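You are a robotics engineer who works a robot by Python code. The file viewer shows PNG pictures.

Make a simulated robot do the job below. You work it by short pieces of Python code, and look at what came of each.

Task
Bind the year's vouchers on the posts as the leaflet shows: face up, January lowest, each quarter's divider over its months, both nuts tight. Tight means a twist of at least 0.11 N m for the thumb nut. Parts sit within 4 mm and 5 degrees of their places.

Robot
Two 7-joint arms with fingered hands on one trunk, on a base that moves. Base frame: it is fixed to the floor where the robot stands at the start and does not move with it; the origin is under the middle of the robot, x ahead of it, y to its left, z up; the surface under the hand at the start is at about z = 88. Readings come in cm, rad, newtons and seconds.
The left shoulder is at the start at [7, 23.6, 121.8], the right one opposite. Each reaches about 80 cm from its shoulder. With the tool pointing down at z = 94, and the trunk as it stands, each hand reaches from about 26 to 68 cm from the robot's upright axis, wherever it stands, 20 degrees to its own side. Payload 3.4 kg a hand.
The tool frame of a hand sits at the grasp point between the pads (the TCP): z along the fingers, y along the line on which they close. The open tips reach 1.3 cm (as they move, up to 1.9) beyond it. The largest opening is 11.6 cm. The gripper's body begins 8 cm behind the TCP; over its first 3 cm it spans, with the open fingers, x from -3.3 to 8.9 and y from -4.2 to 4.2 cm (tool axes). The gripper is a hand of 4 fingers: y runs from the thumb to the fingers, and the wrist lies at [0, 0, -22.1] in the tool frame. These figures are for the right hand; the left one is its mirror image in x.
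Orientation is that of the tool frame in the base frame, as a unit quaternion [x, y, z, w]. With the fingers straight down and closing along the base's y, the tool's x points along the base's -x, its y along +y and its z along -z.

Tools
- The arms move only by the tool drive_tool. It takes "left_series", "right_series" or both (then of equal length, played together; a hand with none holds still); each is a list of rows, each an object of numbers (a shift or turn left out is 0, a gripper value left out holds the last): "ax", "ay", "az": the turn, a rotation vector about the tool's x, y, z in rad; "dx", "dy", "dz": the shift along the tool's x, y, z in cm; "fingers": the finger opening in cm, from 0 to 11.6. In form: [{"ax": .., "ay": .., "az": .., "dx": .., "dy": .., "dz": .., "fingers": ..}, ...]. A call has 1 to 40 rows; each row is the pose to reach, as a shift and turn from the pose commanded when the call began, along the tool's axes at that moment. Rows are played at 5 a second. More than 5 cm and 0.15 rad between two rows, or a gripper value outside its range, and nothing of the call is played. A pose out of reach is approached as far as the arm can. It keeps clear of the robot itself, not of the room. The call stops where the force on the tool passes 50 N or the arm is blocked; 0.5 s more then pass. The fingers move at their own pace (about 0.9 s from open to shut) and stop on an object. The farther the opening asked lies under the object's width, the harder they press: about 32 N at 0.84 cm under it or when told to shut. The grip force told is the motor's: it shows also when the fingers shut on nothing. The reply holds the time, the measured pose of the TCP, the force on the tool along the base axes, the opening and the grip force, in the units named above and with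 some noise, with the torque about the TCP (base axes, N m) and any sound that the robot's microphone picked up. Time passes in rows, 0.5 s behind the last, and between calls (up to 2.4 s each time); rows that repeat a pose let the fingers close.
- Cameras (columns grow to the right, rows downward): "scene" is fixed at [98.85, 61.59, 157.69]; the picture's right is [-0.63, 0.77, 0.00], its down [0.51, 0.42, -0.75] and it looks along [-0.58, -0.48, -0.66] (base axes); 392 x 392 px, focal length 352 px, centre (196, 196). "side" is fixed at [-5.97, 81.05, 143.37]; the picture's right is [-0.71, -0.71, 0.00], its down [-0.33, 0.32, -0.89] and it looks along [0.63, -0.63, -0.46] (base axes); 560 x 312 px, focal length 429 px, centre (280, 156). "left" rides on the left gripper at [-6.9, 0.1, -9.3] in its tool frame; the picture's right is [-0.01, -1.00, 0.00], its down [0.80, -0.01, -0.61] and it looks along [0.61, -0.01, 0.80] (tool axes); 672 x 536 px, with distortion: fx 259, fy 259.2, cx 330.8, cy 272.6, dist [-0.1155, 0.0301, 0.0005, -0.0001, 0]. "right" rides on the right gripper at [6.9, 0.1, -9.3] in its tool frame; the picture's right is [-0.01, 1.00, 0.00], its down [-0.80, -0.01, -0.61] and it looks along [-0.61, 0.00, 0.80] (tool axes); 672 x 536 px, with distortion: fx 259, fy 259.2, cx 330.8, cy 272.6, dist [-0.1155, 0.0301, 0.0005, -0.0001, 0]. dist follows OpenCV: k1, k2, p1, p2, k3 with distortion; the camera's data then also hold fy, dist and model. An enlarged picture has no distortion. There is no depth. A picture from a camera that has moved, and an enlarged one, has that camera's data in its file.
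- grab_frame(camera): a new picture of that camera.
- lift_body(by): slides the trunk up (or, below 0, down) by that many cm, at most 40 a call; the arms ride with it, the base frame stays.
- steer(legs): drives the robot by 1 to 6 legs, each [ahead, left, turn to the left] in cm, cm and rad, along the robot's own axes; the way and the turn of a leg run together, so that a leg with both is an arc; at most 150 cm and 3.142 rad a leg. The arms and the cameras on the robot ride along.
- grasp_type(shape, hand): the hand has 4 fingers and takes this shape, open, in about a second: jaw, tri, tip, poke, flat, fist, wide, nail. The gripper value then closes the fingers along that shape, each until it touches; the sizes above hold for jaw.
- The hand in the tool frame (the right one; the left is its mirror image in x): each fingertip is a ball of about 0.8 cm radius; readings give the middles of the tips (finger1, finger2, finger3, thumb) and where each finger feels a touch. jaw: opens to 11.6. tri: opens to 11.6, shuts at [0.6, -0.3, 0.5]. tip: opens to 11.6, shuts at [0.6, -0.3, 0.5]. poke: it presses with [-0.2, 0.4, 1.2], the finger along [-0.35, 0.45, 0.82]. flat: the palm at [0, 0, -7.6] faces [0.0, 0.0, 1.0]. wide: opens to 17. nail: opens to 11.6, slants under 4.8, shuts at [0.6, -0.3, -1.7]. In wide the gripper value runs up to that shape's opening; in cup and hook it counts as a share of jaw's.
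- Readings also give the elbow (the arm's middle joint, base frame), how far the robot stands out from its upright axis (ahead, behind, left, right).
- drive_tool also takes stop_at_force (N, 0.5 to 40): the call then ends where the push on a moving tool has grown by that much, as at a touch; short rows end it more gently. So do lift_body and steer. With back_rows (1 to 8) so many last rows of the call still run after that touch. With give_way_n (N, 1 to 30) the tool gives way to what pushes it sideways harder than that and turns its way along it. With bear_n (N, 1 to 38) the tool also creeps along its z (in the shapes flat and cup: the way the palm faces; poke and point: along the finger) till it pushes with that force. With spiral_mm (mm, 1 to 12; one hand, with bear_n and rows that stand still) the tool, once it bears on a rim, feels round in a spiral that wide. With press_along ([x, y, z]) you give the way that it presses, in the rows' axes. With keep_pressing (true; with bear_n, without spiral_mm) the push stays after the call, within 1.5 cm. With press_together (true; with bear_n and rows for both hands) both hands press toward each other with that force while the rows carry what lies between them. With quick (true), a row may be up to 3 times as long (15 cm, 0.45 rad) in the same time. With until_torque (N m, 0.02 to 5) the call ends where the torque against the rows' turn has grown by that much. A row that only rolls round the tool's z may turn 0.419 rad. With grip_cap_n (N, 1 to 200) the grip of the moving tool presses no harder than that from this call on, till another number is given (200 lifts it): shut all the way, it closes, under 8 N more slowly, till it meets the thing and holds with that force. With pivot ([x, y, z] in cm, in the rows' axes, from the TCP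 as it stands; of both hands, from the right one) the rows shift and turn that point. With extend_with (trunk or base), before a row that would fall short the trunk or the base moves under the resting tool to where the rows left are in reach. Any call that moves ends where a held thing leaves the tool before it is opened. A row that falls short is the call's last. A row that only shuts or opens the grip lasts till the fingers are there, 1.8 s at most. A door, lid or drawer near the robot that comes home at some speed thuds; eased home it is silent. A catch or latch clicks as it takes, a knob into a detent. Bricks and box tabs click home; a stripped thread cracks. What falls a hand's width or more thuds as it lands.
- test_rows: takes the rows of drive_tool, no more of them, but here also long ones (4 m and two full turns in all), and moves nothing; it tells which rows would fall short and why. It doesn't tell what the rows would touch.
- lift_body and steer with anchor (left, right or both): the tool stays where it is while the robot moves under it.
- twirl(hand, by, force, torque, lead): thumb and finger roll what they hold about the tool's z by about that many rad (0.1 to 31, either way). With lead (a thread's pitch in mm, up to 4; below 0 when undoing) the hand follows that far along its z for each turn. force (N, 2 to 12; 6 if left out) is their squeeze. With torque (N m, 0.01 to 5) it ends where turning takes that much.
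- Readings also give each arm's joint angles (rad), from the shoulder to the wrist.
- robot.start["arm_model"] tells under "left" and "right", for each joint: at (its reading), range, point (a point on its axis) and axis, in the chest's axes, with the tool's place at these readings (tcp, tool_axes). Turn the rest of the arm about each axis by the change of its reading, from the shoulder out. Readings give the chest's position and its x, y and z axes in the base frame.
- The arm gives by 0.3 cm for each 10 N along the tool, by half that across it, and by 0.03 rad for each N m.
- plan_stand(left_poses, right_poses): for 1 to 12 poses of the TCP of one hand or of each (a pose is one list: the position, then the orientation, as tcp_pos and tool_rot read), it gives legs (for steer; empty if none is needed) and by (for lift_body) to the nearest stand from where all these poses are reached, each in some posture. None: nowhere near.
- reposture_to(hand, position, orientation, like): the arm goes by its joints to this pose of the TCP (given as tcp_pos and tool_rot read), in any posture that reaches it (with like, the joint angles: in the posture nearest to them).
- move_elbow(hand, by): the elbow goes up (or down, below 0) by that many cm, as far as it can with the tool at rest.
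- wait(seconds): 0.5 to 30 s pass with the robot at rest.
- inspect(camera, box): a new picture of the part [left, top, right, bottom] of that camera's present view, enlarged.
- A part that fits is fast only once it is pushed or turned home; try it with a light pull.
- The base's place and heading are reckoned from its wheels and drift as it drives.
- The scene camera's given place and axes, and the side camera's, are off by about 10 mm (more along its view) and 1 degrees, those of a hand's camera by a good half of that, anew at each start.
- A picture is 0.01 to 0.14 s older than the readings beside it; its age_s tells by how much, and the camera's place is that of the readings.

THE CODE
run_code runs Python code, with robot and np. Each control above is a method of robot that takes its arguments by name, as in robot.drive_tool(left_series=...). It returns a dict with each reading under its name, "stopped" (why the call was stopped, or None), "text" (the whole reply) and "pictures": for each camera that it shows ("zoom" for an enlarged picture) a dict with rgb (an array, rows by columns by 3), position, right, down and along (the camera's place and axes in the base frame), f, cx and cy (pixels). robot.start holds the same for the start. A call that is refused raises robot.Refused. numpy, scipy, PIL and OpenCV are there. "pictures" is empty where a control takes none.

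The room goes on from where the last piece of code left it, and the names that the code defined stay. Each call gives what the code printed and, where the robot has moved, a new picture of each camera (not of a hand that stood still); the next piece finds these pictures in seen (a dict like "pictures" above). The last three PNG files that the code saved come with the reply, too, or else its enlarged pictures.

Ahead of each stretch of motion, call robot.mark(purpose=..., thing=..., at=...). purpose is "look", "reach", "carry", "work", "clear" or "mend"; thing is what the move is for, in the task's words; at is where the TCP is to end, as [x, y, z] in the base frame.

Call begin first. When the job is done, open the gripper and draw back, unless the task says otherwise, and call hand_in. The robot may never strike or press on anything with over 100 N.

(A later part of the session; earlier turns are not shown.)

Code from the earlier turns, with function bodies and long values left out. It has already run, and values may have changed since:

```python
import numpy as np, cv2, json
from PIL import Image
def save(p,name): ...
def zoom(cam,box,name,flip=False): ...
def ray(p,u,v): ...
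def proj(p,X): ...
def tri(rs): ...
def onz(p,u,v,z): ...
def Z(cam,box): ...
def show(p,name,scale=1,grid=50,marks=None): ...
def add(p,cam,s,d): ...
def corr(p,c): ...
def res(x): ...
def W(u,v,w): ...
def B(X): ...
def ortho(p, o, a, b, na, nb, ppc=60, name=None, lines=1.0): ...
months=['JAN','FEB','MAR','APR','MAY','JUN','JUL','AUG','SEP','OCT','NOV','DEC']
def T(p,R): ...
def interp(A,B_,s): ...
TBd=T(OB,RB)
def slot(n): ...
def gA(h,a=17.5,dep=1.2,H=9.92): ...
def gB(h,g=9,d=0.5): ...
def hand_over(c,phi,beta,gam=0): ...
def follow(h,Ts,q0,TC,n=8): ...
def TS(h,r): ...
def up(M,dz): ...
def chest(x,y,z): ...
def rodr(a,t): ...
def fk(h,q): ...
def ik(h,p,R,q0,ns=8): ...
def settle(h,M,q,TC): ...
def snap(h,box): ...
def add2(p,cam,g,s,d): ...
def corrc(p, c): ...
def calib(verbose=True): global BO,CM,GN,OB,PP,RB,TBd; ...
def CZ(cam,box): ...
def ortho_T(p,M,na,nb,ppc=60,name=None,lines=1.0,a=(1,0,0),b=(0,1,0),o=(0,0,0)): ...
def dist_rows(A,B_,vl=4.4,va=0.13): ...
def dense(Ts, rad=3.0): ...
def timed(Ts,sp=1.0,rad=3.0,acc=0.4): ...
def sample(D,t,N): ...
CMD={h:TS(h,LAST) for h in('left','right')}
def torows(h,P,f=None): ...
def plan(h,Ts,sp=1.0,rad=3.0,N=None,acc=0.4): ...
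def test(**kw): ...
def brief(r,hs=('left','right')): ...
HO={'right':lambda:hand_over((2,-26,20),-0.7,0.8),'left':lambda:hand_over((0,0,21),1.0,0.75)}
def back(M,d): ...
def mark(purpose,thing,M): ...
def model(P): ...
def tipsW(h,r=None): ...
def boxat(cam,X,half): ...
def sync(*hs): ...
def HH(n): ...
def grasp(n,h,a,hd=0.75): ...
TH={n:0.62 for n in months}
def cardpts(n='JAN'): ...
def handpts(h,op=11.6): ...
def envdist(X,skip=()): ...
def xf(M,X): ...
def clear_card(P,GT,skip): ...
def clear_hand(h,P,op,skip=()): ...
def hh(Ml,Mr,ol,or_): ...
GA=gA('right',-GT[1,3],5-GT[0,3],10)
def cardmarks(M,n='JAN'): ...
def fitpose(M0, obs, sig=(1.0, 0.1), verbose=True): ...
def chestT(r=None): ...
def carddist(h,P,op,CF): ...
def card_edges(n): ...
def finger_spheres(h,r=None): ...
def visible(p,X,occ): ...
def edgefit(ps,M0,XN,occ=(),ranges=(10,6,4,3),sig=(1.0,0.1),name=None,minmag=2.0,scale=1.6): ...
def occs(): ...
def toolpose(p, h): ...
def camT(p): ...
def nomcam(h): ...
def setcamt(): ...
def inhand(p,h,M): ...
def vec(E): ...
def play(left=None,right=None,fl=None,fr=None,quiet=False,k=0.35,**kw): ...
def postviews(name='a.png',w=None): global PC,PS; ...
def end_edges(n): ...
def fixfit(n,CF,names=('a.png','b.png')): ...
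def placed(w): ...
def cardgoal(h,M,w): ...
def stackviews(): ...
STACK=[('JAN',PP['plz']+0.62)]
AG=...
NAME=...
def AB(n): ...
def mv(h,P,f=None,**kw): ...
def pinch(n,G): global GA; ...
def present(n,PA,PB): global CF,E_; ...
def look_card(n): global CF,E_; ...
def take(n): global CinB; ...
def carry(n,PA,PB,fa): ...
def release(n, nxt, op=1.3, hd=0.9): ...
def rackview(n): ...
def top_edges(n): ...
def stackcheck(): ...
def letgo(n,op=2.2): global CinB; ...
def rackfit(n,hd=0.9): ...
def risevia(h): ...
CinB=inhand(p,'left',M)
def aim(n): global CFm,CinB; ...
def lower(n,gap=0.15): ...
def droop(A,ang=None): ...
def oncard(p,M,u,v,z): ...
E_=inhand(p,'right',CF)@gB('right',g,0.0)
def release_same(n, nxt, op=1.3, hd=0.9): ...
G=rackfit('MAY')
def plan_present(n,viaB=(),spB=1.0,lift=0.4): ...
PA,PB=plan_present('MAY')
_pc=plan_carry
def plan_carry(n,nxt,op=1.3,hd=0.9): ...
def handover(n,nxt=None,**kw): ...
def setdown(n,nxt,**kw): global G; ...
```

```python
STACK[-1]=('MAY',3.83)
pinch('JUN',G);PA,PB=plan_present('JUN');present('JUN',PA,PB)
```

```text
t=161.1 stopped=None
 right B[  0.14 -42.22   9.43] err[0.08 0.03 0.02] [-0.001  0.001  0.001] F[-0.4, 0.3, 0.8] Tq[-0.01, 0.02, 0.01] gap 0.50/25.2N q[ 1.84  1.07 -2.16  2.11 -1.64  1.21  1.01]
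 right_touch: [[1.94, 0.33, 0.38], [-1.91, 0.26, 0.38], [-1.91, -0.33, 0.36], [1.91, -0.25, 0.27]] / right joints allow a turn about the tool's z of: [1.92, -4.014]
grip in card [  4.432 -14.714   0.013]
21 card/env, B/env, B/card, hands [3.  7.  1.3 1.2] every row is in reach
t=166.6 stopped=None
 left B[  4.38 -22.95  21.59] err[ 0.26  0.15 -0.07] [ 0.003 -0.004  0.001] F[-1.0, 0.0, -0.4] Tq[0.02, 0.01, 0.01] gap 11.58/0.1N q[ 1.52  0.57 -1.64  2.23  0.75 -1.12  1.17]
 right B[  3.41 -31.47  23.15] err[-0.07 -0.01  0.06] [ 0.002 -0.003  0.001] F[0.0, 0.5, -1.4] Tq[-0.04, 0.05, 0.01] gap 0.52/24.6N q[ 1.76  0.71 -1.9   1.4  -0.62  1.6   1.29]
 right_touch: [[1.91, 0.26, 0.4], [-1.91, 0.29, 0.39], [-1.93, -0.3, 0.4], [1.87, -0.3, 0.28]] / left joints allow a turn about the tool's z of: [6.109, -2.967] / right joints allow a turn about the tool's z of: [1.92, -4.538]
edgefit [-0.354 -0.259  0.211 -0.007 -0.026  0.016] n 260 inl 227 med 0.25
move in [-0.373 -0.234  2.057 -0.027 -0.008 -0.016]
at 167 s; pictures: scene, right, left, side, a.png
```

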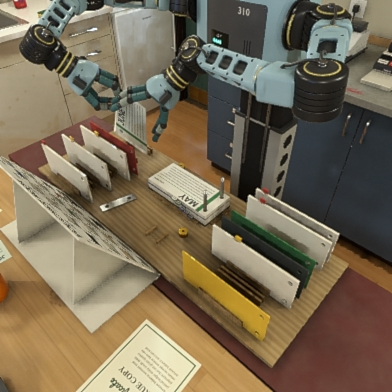

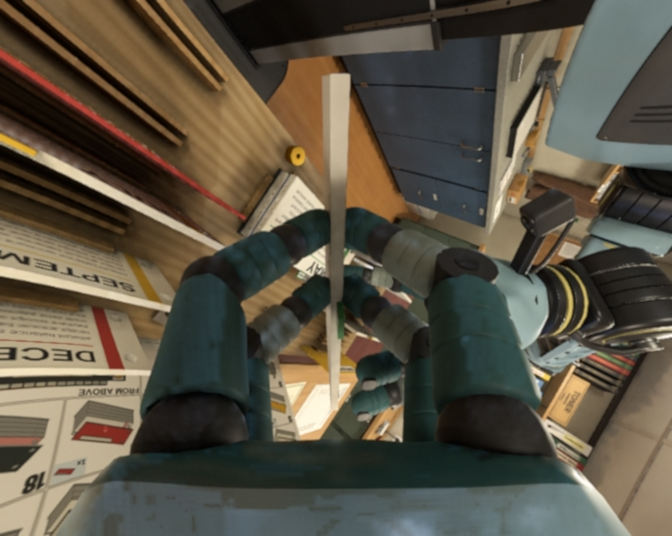

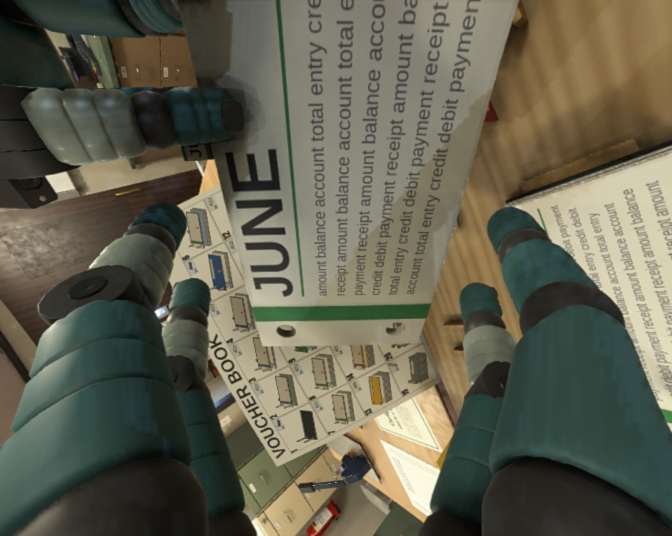

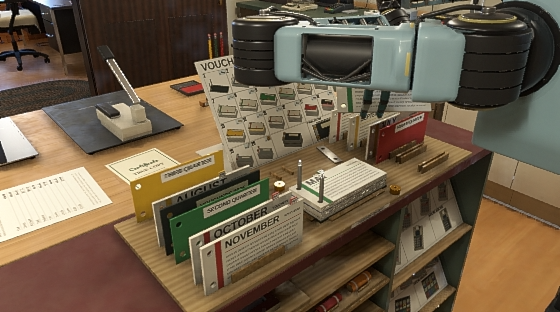

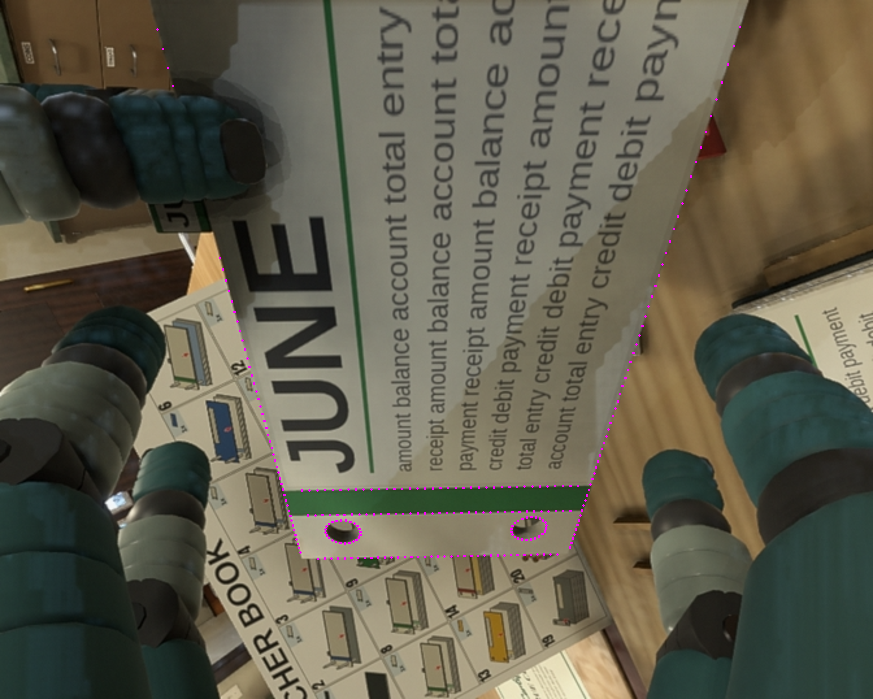

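```python
handover('JUN')
```

```text
t=168.9 stopped=None
 left B[  5.09 -24.21  19.82] err[ 0.1  -0.03 -0.21] [ 0.003 -0.     0.005] F[-0.5, -0.4, 0.3] Tq[0.04, -0.02, -0.02] gap 9.66/14.1N q[ 1.48  0.52 -1.68  2.18  0.66 -1.08  1.21]
 left_touch: [[-1.9, 5.01, 0.18], [1.91, 5.08, 0.06], [1.9, -4.99, 0.13], [-1.92, -5.06, 0.23]] / right_touch: [[1.89, 0.32, 0.37], [-1.97, 0.27, 0.37], [-1.89, -0.31, 0.4], [1.94, -0.39, 0.29]] / left joints allow a turn about the tool's z of: [4.538, -2.967]
[[-1.9, 5.01, 0.18], [1.91, 5.08, 0.06], [1.9, -4.99, 0.13], [-1.92, -5.06, 0.23]]
edgefit [ 0.156  0.199  0.154  0.004  0.004 -0.008] n 236 inl 188 med 0.26
in hand [ 0.199  0.096 -0.021  0.004  0.004  0.008]
None 2.18 [[-1.89, 5.04, 0.15], [1.96, 5.04, 0.11], [1.88, -5.05, 0.07], [-1.9, -4.97, 0.17]] [-0.2, -0.1, 0.1]
edgefit [-0.001  0.     0.005  0.     0.     0.001] n 237 inl 196 med 0.25
in hand after letting go [ 0.199  0.102 -0.025  0.005  0.004  0.007]
15 card/env 1.8 B/env 3.9 A/env 10.4 A/card [ 0.3  1.5  3.5  4.5  5.   5.6  6.1  7.2  8.2  9.6 11.5 13.7 15.7 17.3 17.9] hands 1.1
every row is in reach
t=173.6 stopped=None
 left B[-0.1  -6.8  12.26] err[-0.   -0.2   0.15] [-0.001  0.002  0.002] F[-0.5, -0.4, -0.1] Tq[0.05, 0.01, 0.01] gap 9.66/13.6N q[ 1.44  0.75 -1.63  2.06  1.41 -1.48  1.33]
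 right B[  6.65 -34.13  27.43] err[-0.06  0.12  0.13] [ 0.002 -0.001  0.   ] F[1.1, -0.1, 0.5] Tq[-0.01, 0.0, 0.01] gap 2.18/0.0N q[ 1.81  0.65 -1.89  1.17 -0.58  1.78  1.23]
 left_touch: [[-1.91, 5.03, 0.21], [1.94, 5.02, 0.15], [1.96, -5.0, 0.02], [-1.89, -4.99, 0.15]] / left joints allow a turn about the tool's z of: [4.189, -1.745] / right joints allow a turn about the tool's z of: [2.094, -4.363]
edgefit [ 0.007  0.01   0.025  0.004 -0.002 -0.   ] n 243 inl 215 med 0.25
in hand [ 0.209  0.109 -0.015  0.003  0.009  0.007]
by hand camera [ 0.03   1.343 12.249  0.003 -0.003  0.001] by command [-0.001  1.44  12.208  0.004 -0.001  0.001]
edgefit [-0.004 -0.018  0.07   0.002  0.001  0.001] n 391 inl 308 med 0.28
holes in board frame [[-3.286, -0.134, 12.284], [3.314, -0.119, 12.296]] rot [ 0.006 -0.002  0.002]
at 174 s; pictures: scene, right, left, side, a.png, b.png
```

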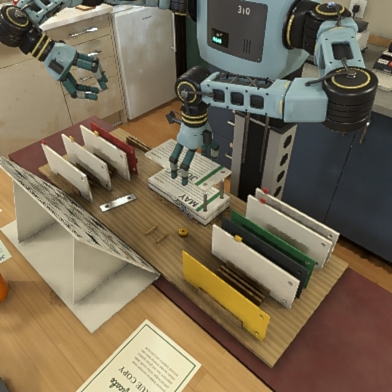

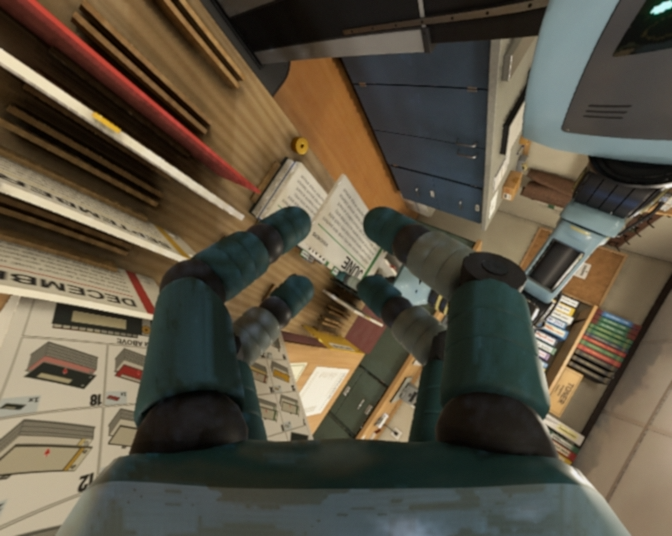

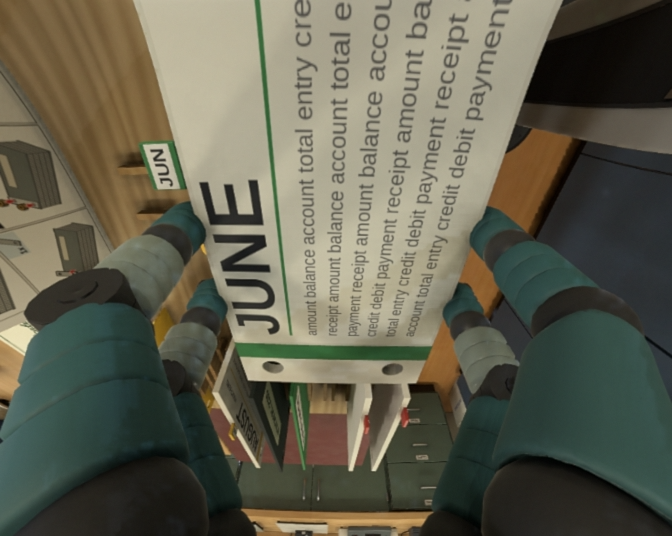

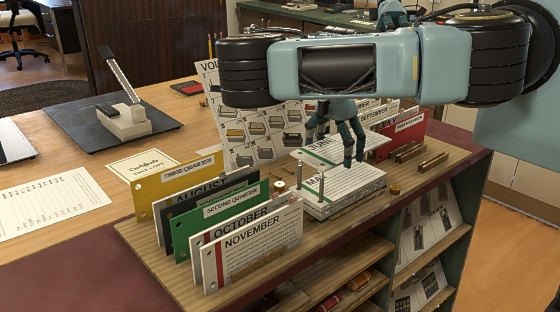

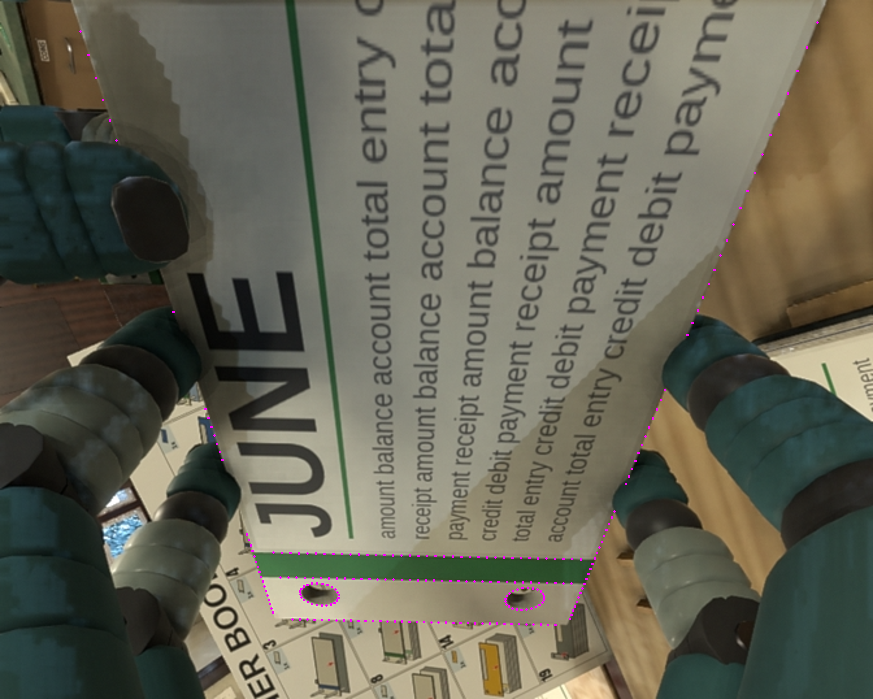

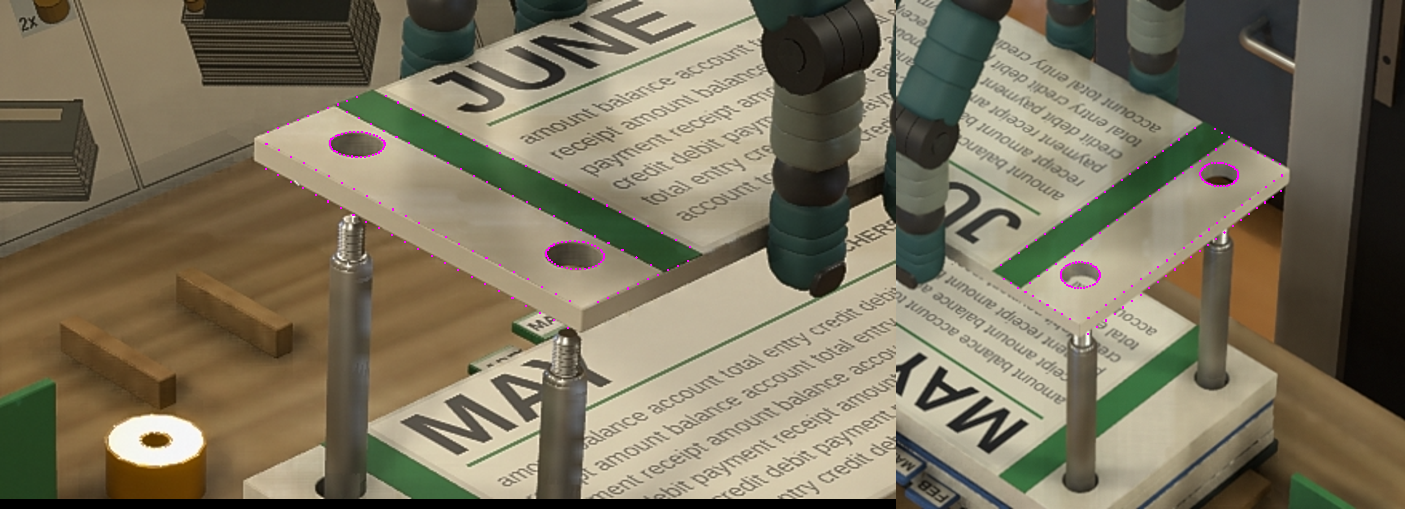

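```python
setdown('JUN','Q2',op=1.1,hd=1.15)
```

```text
lower to 5.31 gap 1.17 rows 14
t=176.8 stopped=None
 left B[-0.13 -6.38  5.15] err[-0.    0.16 -0.06] [ 0.003 -0.004 -0.001] F[-0.4, -1.9, -0.3] Tq[0.09, 0.0, -0.04] gap 9.68/14.3N q[ 1.34  0.72 -1.73  1.98  1.27 -1.35  1.32]
 left_touch: [[-1.86, 5.01, 0.25], [1.93, 4.99, 0.09], [1.95, -5.0, 0.12], [-1.93, -4.99, 0.3]] / left joints allow a turn about the tool's z of: [4.363, -1.745]
edgefit [-0.003 -0.015  0.094  0.012  0.002  0.   ] n 235 inl 216 med 0.24
in hand [ 0.194  0.107 -0.013  0.005  0.021  0.006] on board [ 0.006  1.509  5.348  0.017 -0.001 -0.   ]
edgefit [-0.003 -0.016  0.095  0.012  0.002  0.   ] n 235 inl 217 med 0.25
11 every row is in reach [3.  3.7 3.8 2.9 2.6 3.2 3.3 3.3 3.  1.3 0.5]
t=180.8 stopped=None
 left B[ 3.33 16.04 11.68] err[-0.06 -0.01 -0.16] [-0.004  0.001 -0.002] F[0.2, -0.4, 0.8] Tq[0.0, 0.01, -0.02] gap 1.01/0.0N q[ 1.39  1.31 -1.57  1.93  1.47 -1.42  0.62]
 left joints allow a turn about the tool's z of: [3.491, -2.269]
edgefit [ 0.021  0.094 -0.03   0.001  0.001  0.001] n 430 inl 410 med 0.23
JUN centre off [0.03 0.09 4.41] expected top 4.45 rot [0.001 0.001 0.001]
edgefit [ 0.008  0.     1.018 -0.     0.     0.001] n 147 inl 134 med 0.26
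top edge in tool frame [0.12 0.02 0.77]
 by command [0.01 0.02 1.81]
at 181 s; pictures: scene, left, side, a.png, b.png, c.png
```

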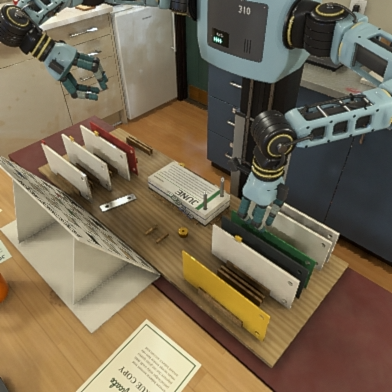

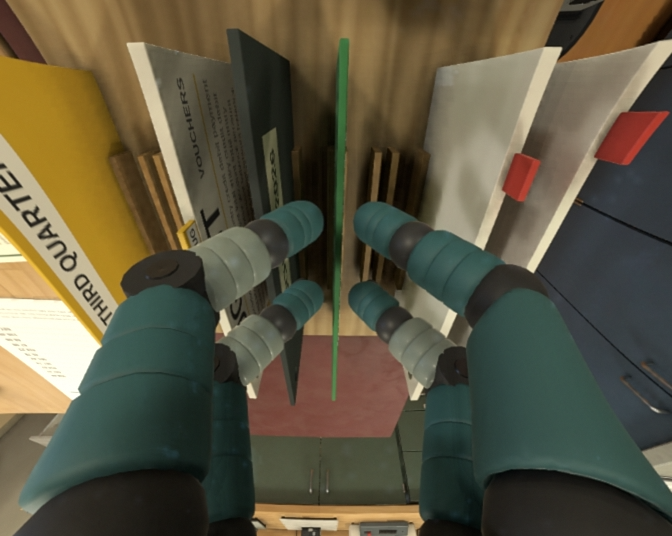

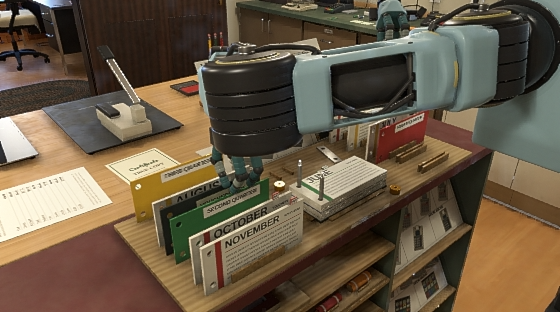

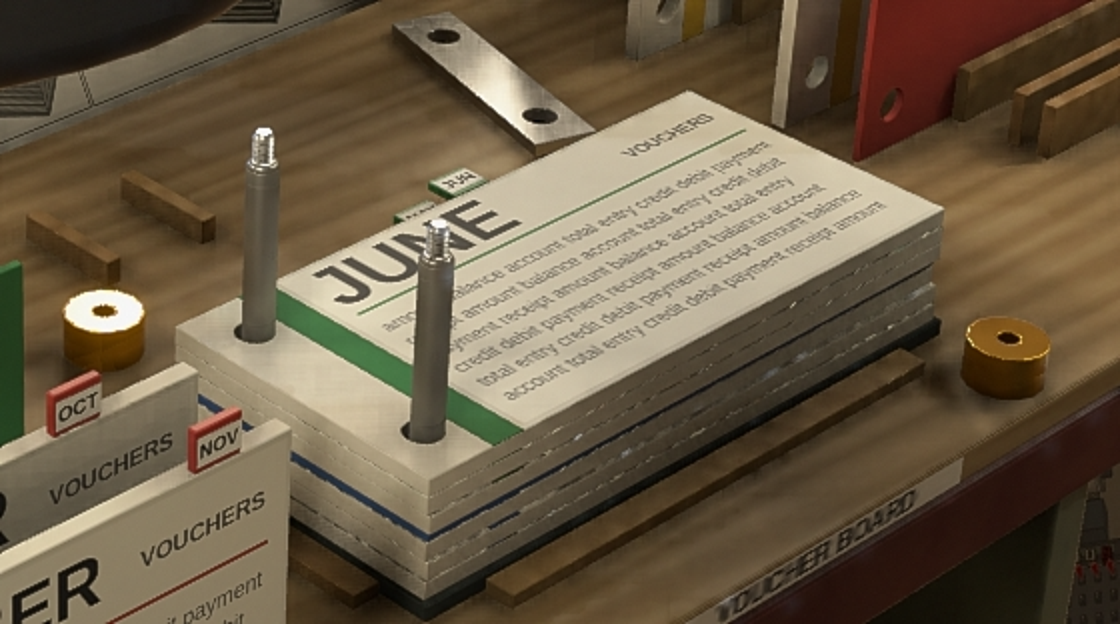

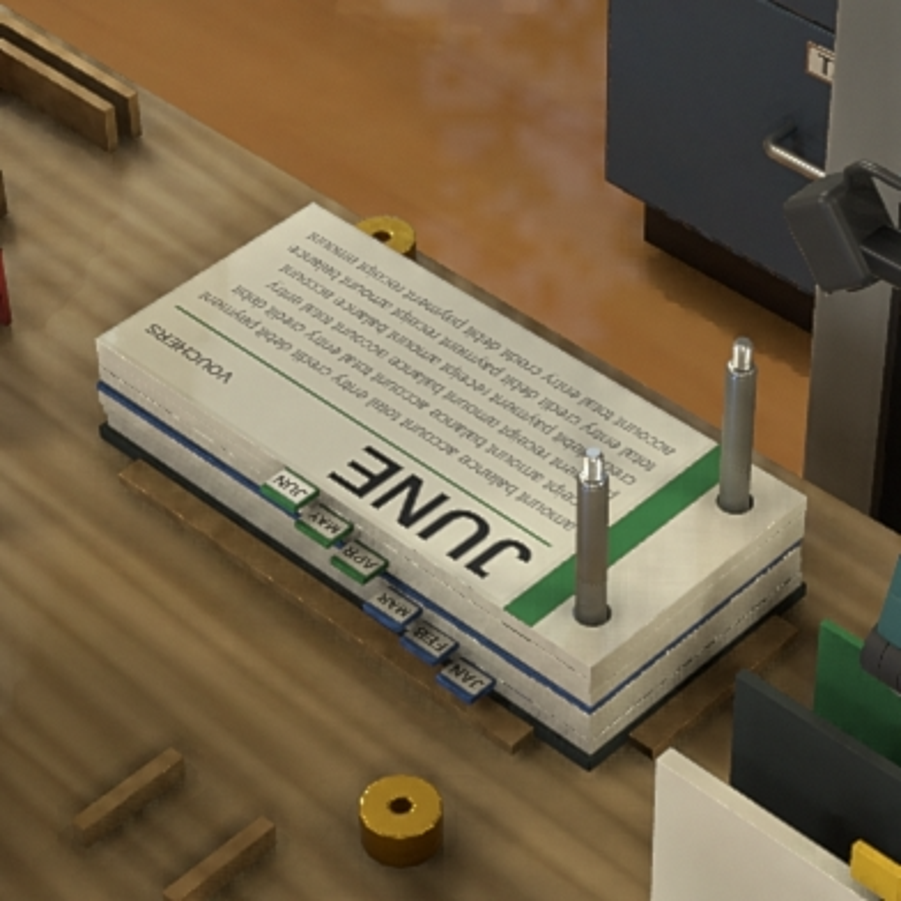

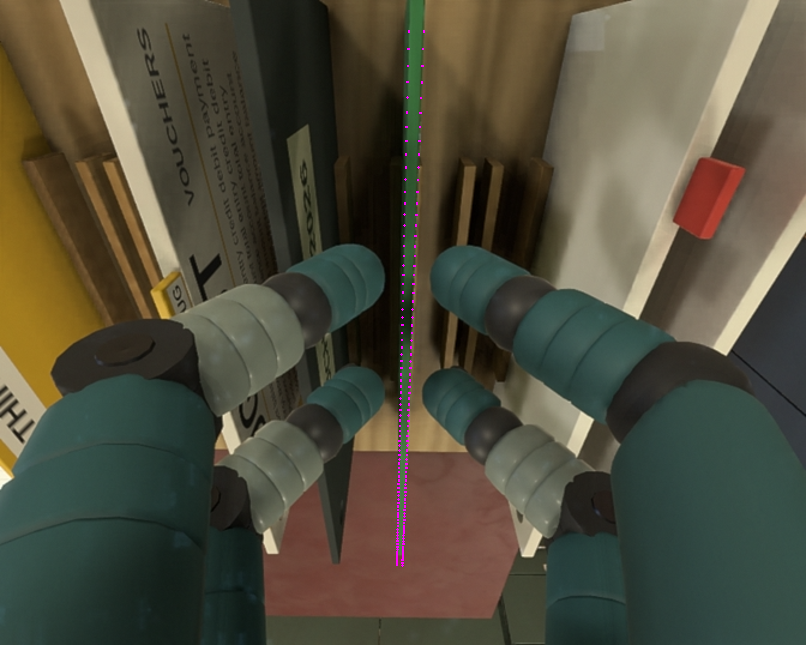

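```python
for m in months: TH[m]=0.6
TH.update(Q1=.3,Q2=.3,Q3=.3,Q4=.3);STACK[-1]=('JUN',4.40)
def cardgoal(h,M,w): return TBd@T([-0.02,1.5-0.06,w],np.eye(3))@np.linalg.inv(M)@CMD[h]
def easeout(n):
    A,Bh=AB(n)
    mark('carry',NAME[n],HO[A]()@GA)
    p0=CZ(A,[230,0,440,450])
    r=mv(A,plan(A,[up(CMD[A],2.8)],0.12))
    p1=CZ(A,[230,0,440,450]);Image.fromarray(np.hstack([p0['rgb'][:,200:470],p1['rgb'][:,200:470]])).resize((1080,1076)).save('c.png')
    assert all(t is not None for t in r[A+'_touch']) and len(r[A+'_touch'])==4
pinch('Q2',G);easeout('Q2')
c=xf(slot('Q2'),np.array([[2,-11,0.]]))[0];Ce=CMD['left']@np.linalg.inv(GA)
show(CZ('scene',boxat('scene',c,55)),'a.png',2.3,0,cardmarks(Ce,'Q2'))
```

```text
t=184.7 stopped=None
 left B[ 3.42 16.1   9.26] err[ 0.04  0.03 -0.  ] [-0.002  0.001 -0.001] F[0.9, 0.1, -0.1] Tq[-0.03, -0.03, -0.03] gap 0.01/25.0N q[ 1.42  1.3  -1.68  1.91  1.45 -1.34  0.62]
 left_touch: [[-1.95, 0.27, 0.48], [1.85, 0.15, 0.46], [1.95, -0.24, 0.34], [-1.82, -0.09, 0.44]] / left joints allow a turn about the tool's z of: [3.491, -2.269]
grip in card [  4.277 -14.364  -0.004]
t=186.2 stopped=None
 left B[ 3.44 16.18 12.02] err[ 0.04  0.1  -0.04] [ 0.004  0.004 -0.001] F[-1.8, 0.1, -0.1] Tq[0.0, 0.02, -0.03] gap 0.01/25.3N q[ 1.46  1.31 -1.63  1.92  1.48 -1.42  0.62]
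 left_touch: [[-1.96, 0.21, 0.45], [1.91, 0.07, 0.36], [1.92, -0.16, 0.39], [-1.95, -0.09, 0.5]] / left joints allow a turn about the tool's z of: [3.491, -2.269]
at 186 s; pictures: scene, left, side, c.png, a.png
```

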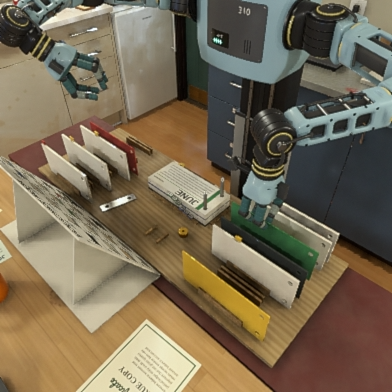

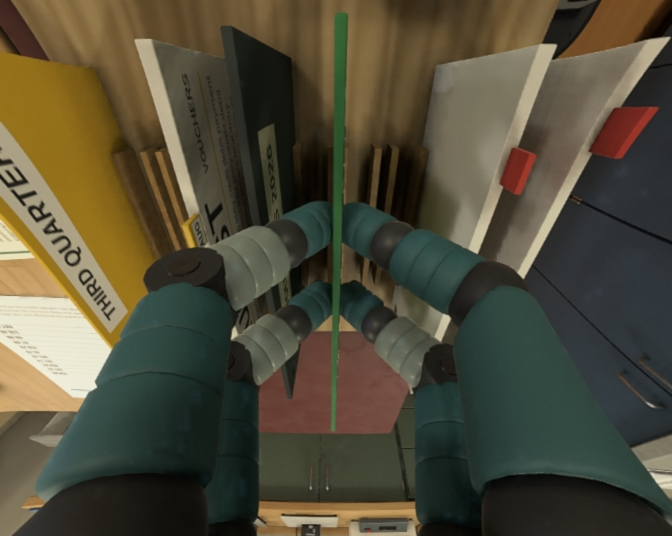

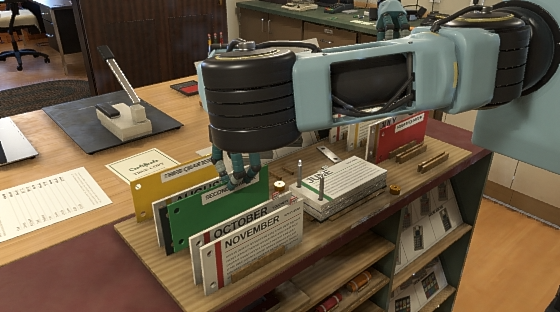

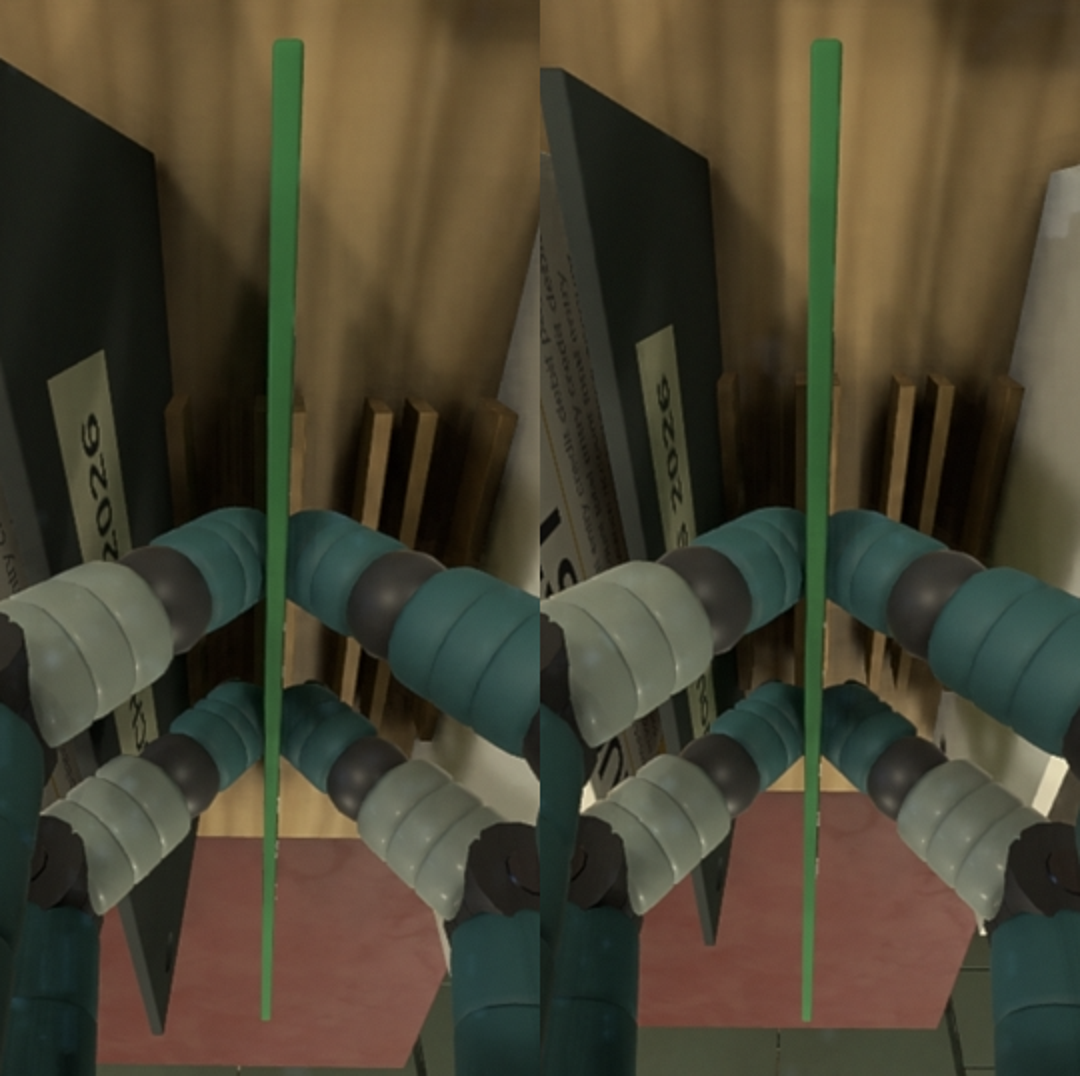

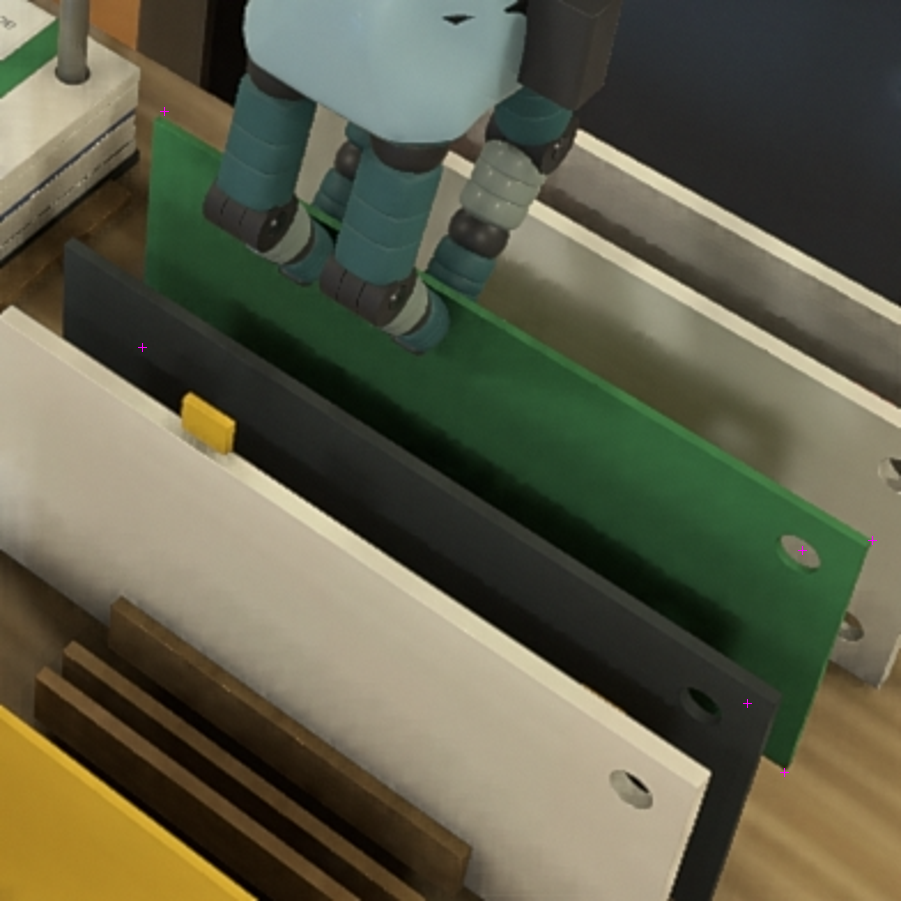

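```python
PA,PB=plan_present('Q2');present('Q2',PA,PB)
```

```text
21 card/env, B/env, B/card, hands [2.  6.8 1.5 1. ] every row is in reach
t=191.7 stopped=None
 left B[ 4.45  0.61 24.21] err[-0.04  0.02  0.08] [ 0.002 -0.003  0.003] F[0.2, 0.0, -1.4] Tq[0.03, -0.03, 0.02] gap 0.01/24.5N q[ 1.55  0.99 -1.52  1.54  2.3  -1.6   1.58]
 right B[-3.64  0.1  22.71] err[ 0.05 -0.07 -0.09] [-0.005 -0.003 -0.002] F[0.4, -0.9, -0.5] Tq[0.03, -0.02, 0.01] gap 11.60/0.0N q[ 2.    0.06 -1.9   2.06 -2.2   0.76  1.42]
 left_touch: [[-1.91, 0.09, 0.41], [1.94, 0.13, 0.42], [1.87, -0.19, 0.44], [-1.91, -0.1, 0.36]] / left joints allow a turn about the tool's z of: [4.712, -1.571] / right joints allow a turn about the tool's z of: [2.618, -2.094]
edgefit [-0.27   0.324  0.413  0.014 -0.004 -0.003] n 183 inl 176 med 0.02
move in [-0.365  0.253  2.059  0.006 -0.016  0.003]
at 192 s; pictures: scene, right, left, side, a.png
```

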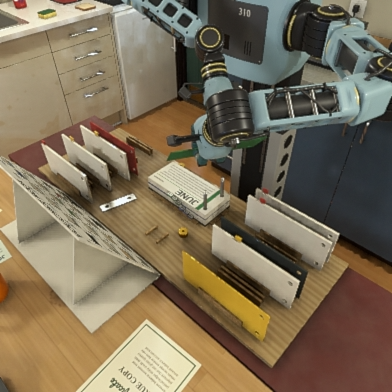

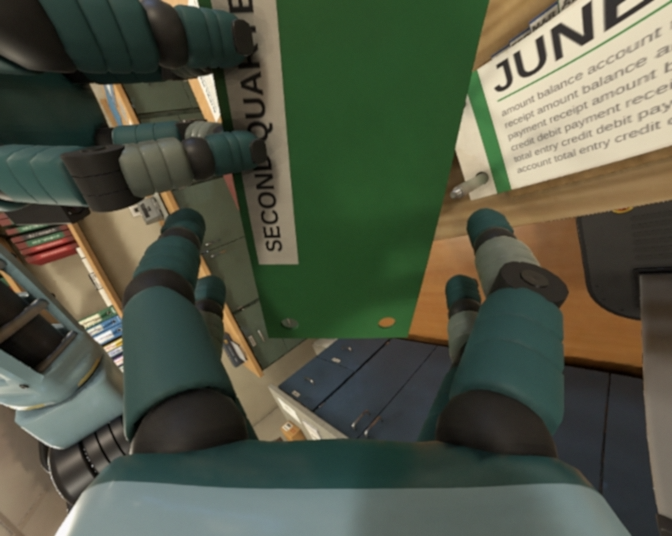

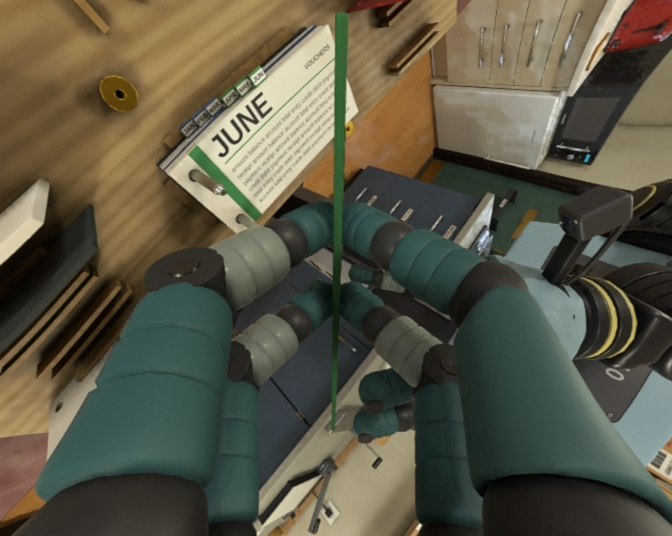

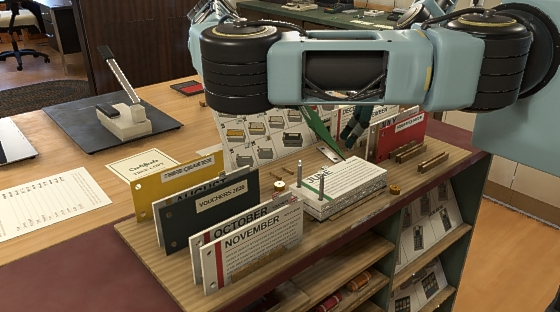

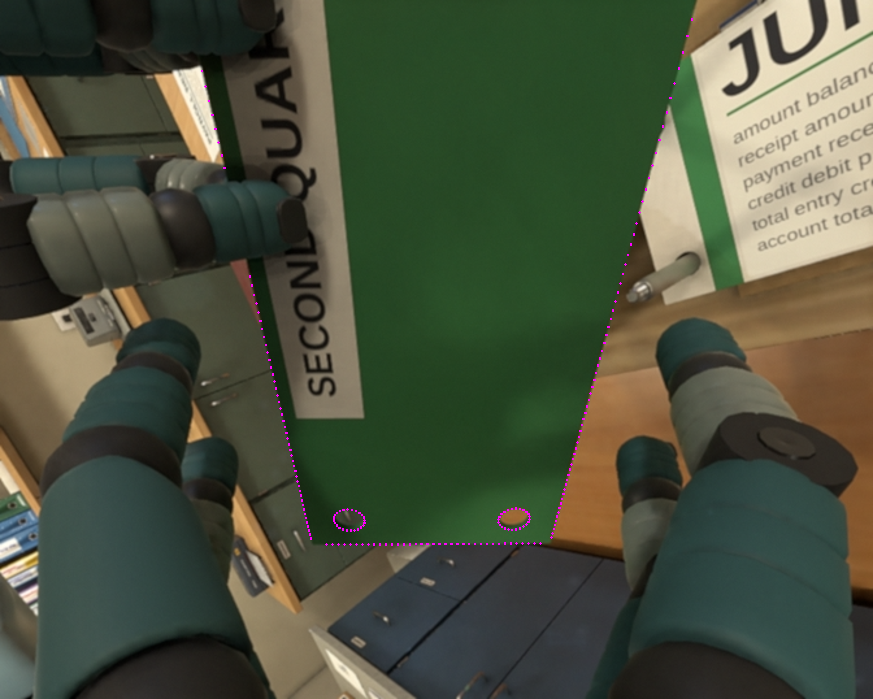

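```python
E_=E_@T([0,0,0.1],np.eye(3));handover('Q2')
```

```text
t=194.0 stopped=None
 right B[-3.11  1.47 21.05] err[ 0.13 -0.03 -0.03] [ 0.     0.003 -0.003] F[0.3, 0.6, 0.0] Tq[-0.03, 0.0, 0.01] gap 10.04/14.0N q[ 1.94  0.01 -1.93  1.99 -2.27  0.74  1.44]
 left_touch: [[-1.9, 0.19, 0.43], [1.94, 0.18, 0.43], [1.9, -0.11, 0.41], [-1.8, -0.1, 0.41]] / right_touch: [[1.95, 5.04, 0.08], [-1.93, 5.0, 0.13], [-1.88, -4.99, 0.11], [2.0, -4.94, 0.13]] / right joints allow a turn about the tool's z of: [2.618, -1.571]
[[1.95, 5.04, 0.08], [-1.93, 5.0, 0.13], [-1.88, -4.99, 0.11], [2.0, -4.94, 0.13]]
edgefit [-0.083  0.01   0.174 -0.002  0.001  0.008] n 164 inl 144 med 0.26
in hand [-0.01   0.024 -0.086 -0.001  0.002 -0.008]
None 2.41 [[1.93, 5.03, 0.08], [-1.95, 4.98, 0.14], [-1.9, -5.04, 0.08], [1.95, -5.03, 0.11]] [-0.9, 0.7, -0.1]
edgefit [ 0.01  -0.005  0.024  0.004  0.003 -0.001] n 167 inl 146 med 0.18
in hand after letting go [-0.006  0.022 -0.083 -0.004 -0.002 -0.007]
17 card/env 1.7 B/env 3.6 A/env 11.4 A/card [ 0.5  1.6  3.6  4.7  5.3  6.2  6.8  7.1  7.3  7.4  7.6  8.   9.1 10.3 11.5 13.5 14.5] hands 1.3
every row is in reach
t=199.2 stopped=None
 left B[ 6.54  3.88 28.47] err[-0.13 -0.16 -0.11] [0.002 0.002 0.002] F[0.2, -0.6, -0.9] Tq[0.0, 0.0, -0.01] gap 2.41/0.1N q[ 1.61  0.95 -1.48  1.37  2.32 -1.76  1.55]
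 right B[ 0.03 -6.23 11.84] err[ 0.01 -0.02 -0.05] [-0.001  0.001  0.003] F[0.4, 0.0, 0.6] Tq[0.02, 0.03, -0.01] gap 10.00/13.9N q[ 1.74 -0.16 -1.93  1.37 -1.33  1.23  1.46]
 right_touch: [[1.87, 5.04, 0.12], [-1.84, 5.0, 0.12], [-1.93, -5.0, 0.12], [1.99, -4.98, 0.09]] / left joints allow a turn about the tool's z of: [4.712, -1.571] / right joints allow a turn about the tool's z of: [1.571, -4.363]
edgefit [ 0.013 -0.03   0.053  0.007 -0.008 -0.003] n 187 inl 167 med 0.22
in hand [ 0.024  0.028 -0.083  0.004 -0.009 -0.004]
by hand camera [-0.059  1.505 11.886  0.006 -0.004  0.001] by command [ 0.007  1.463 12.006  0.006 -0.007 -0.002]
edgefit [ 0.035 -0.11   0.003  0.034 -0.02   0.028] n 219 inl 140 med 0.51
holes in board frame [[-3.245, -0.215, 11.802], [3.349, -0.033, 11.978]] rot [ 0.04  -0.026  0.028]
at 199 s; pictures: scene, right, left, side, a.png, b.png
```

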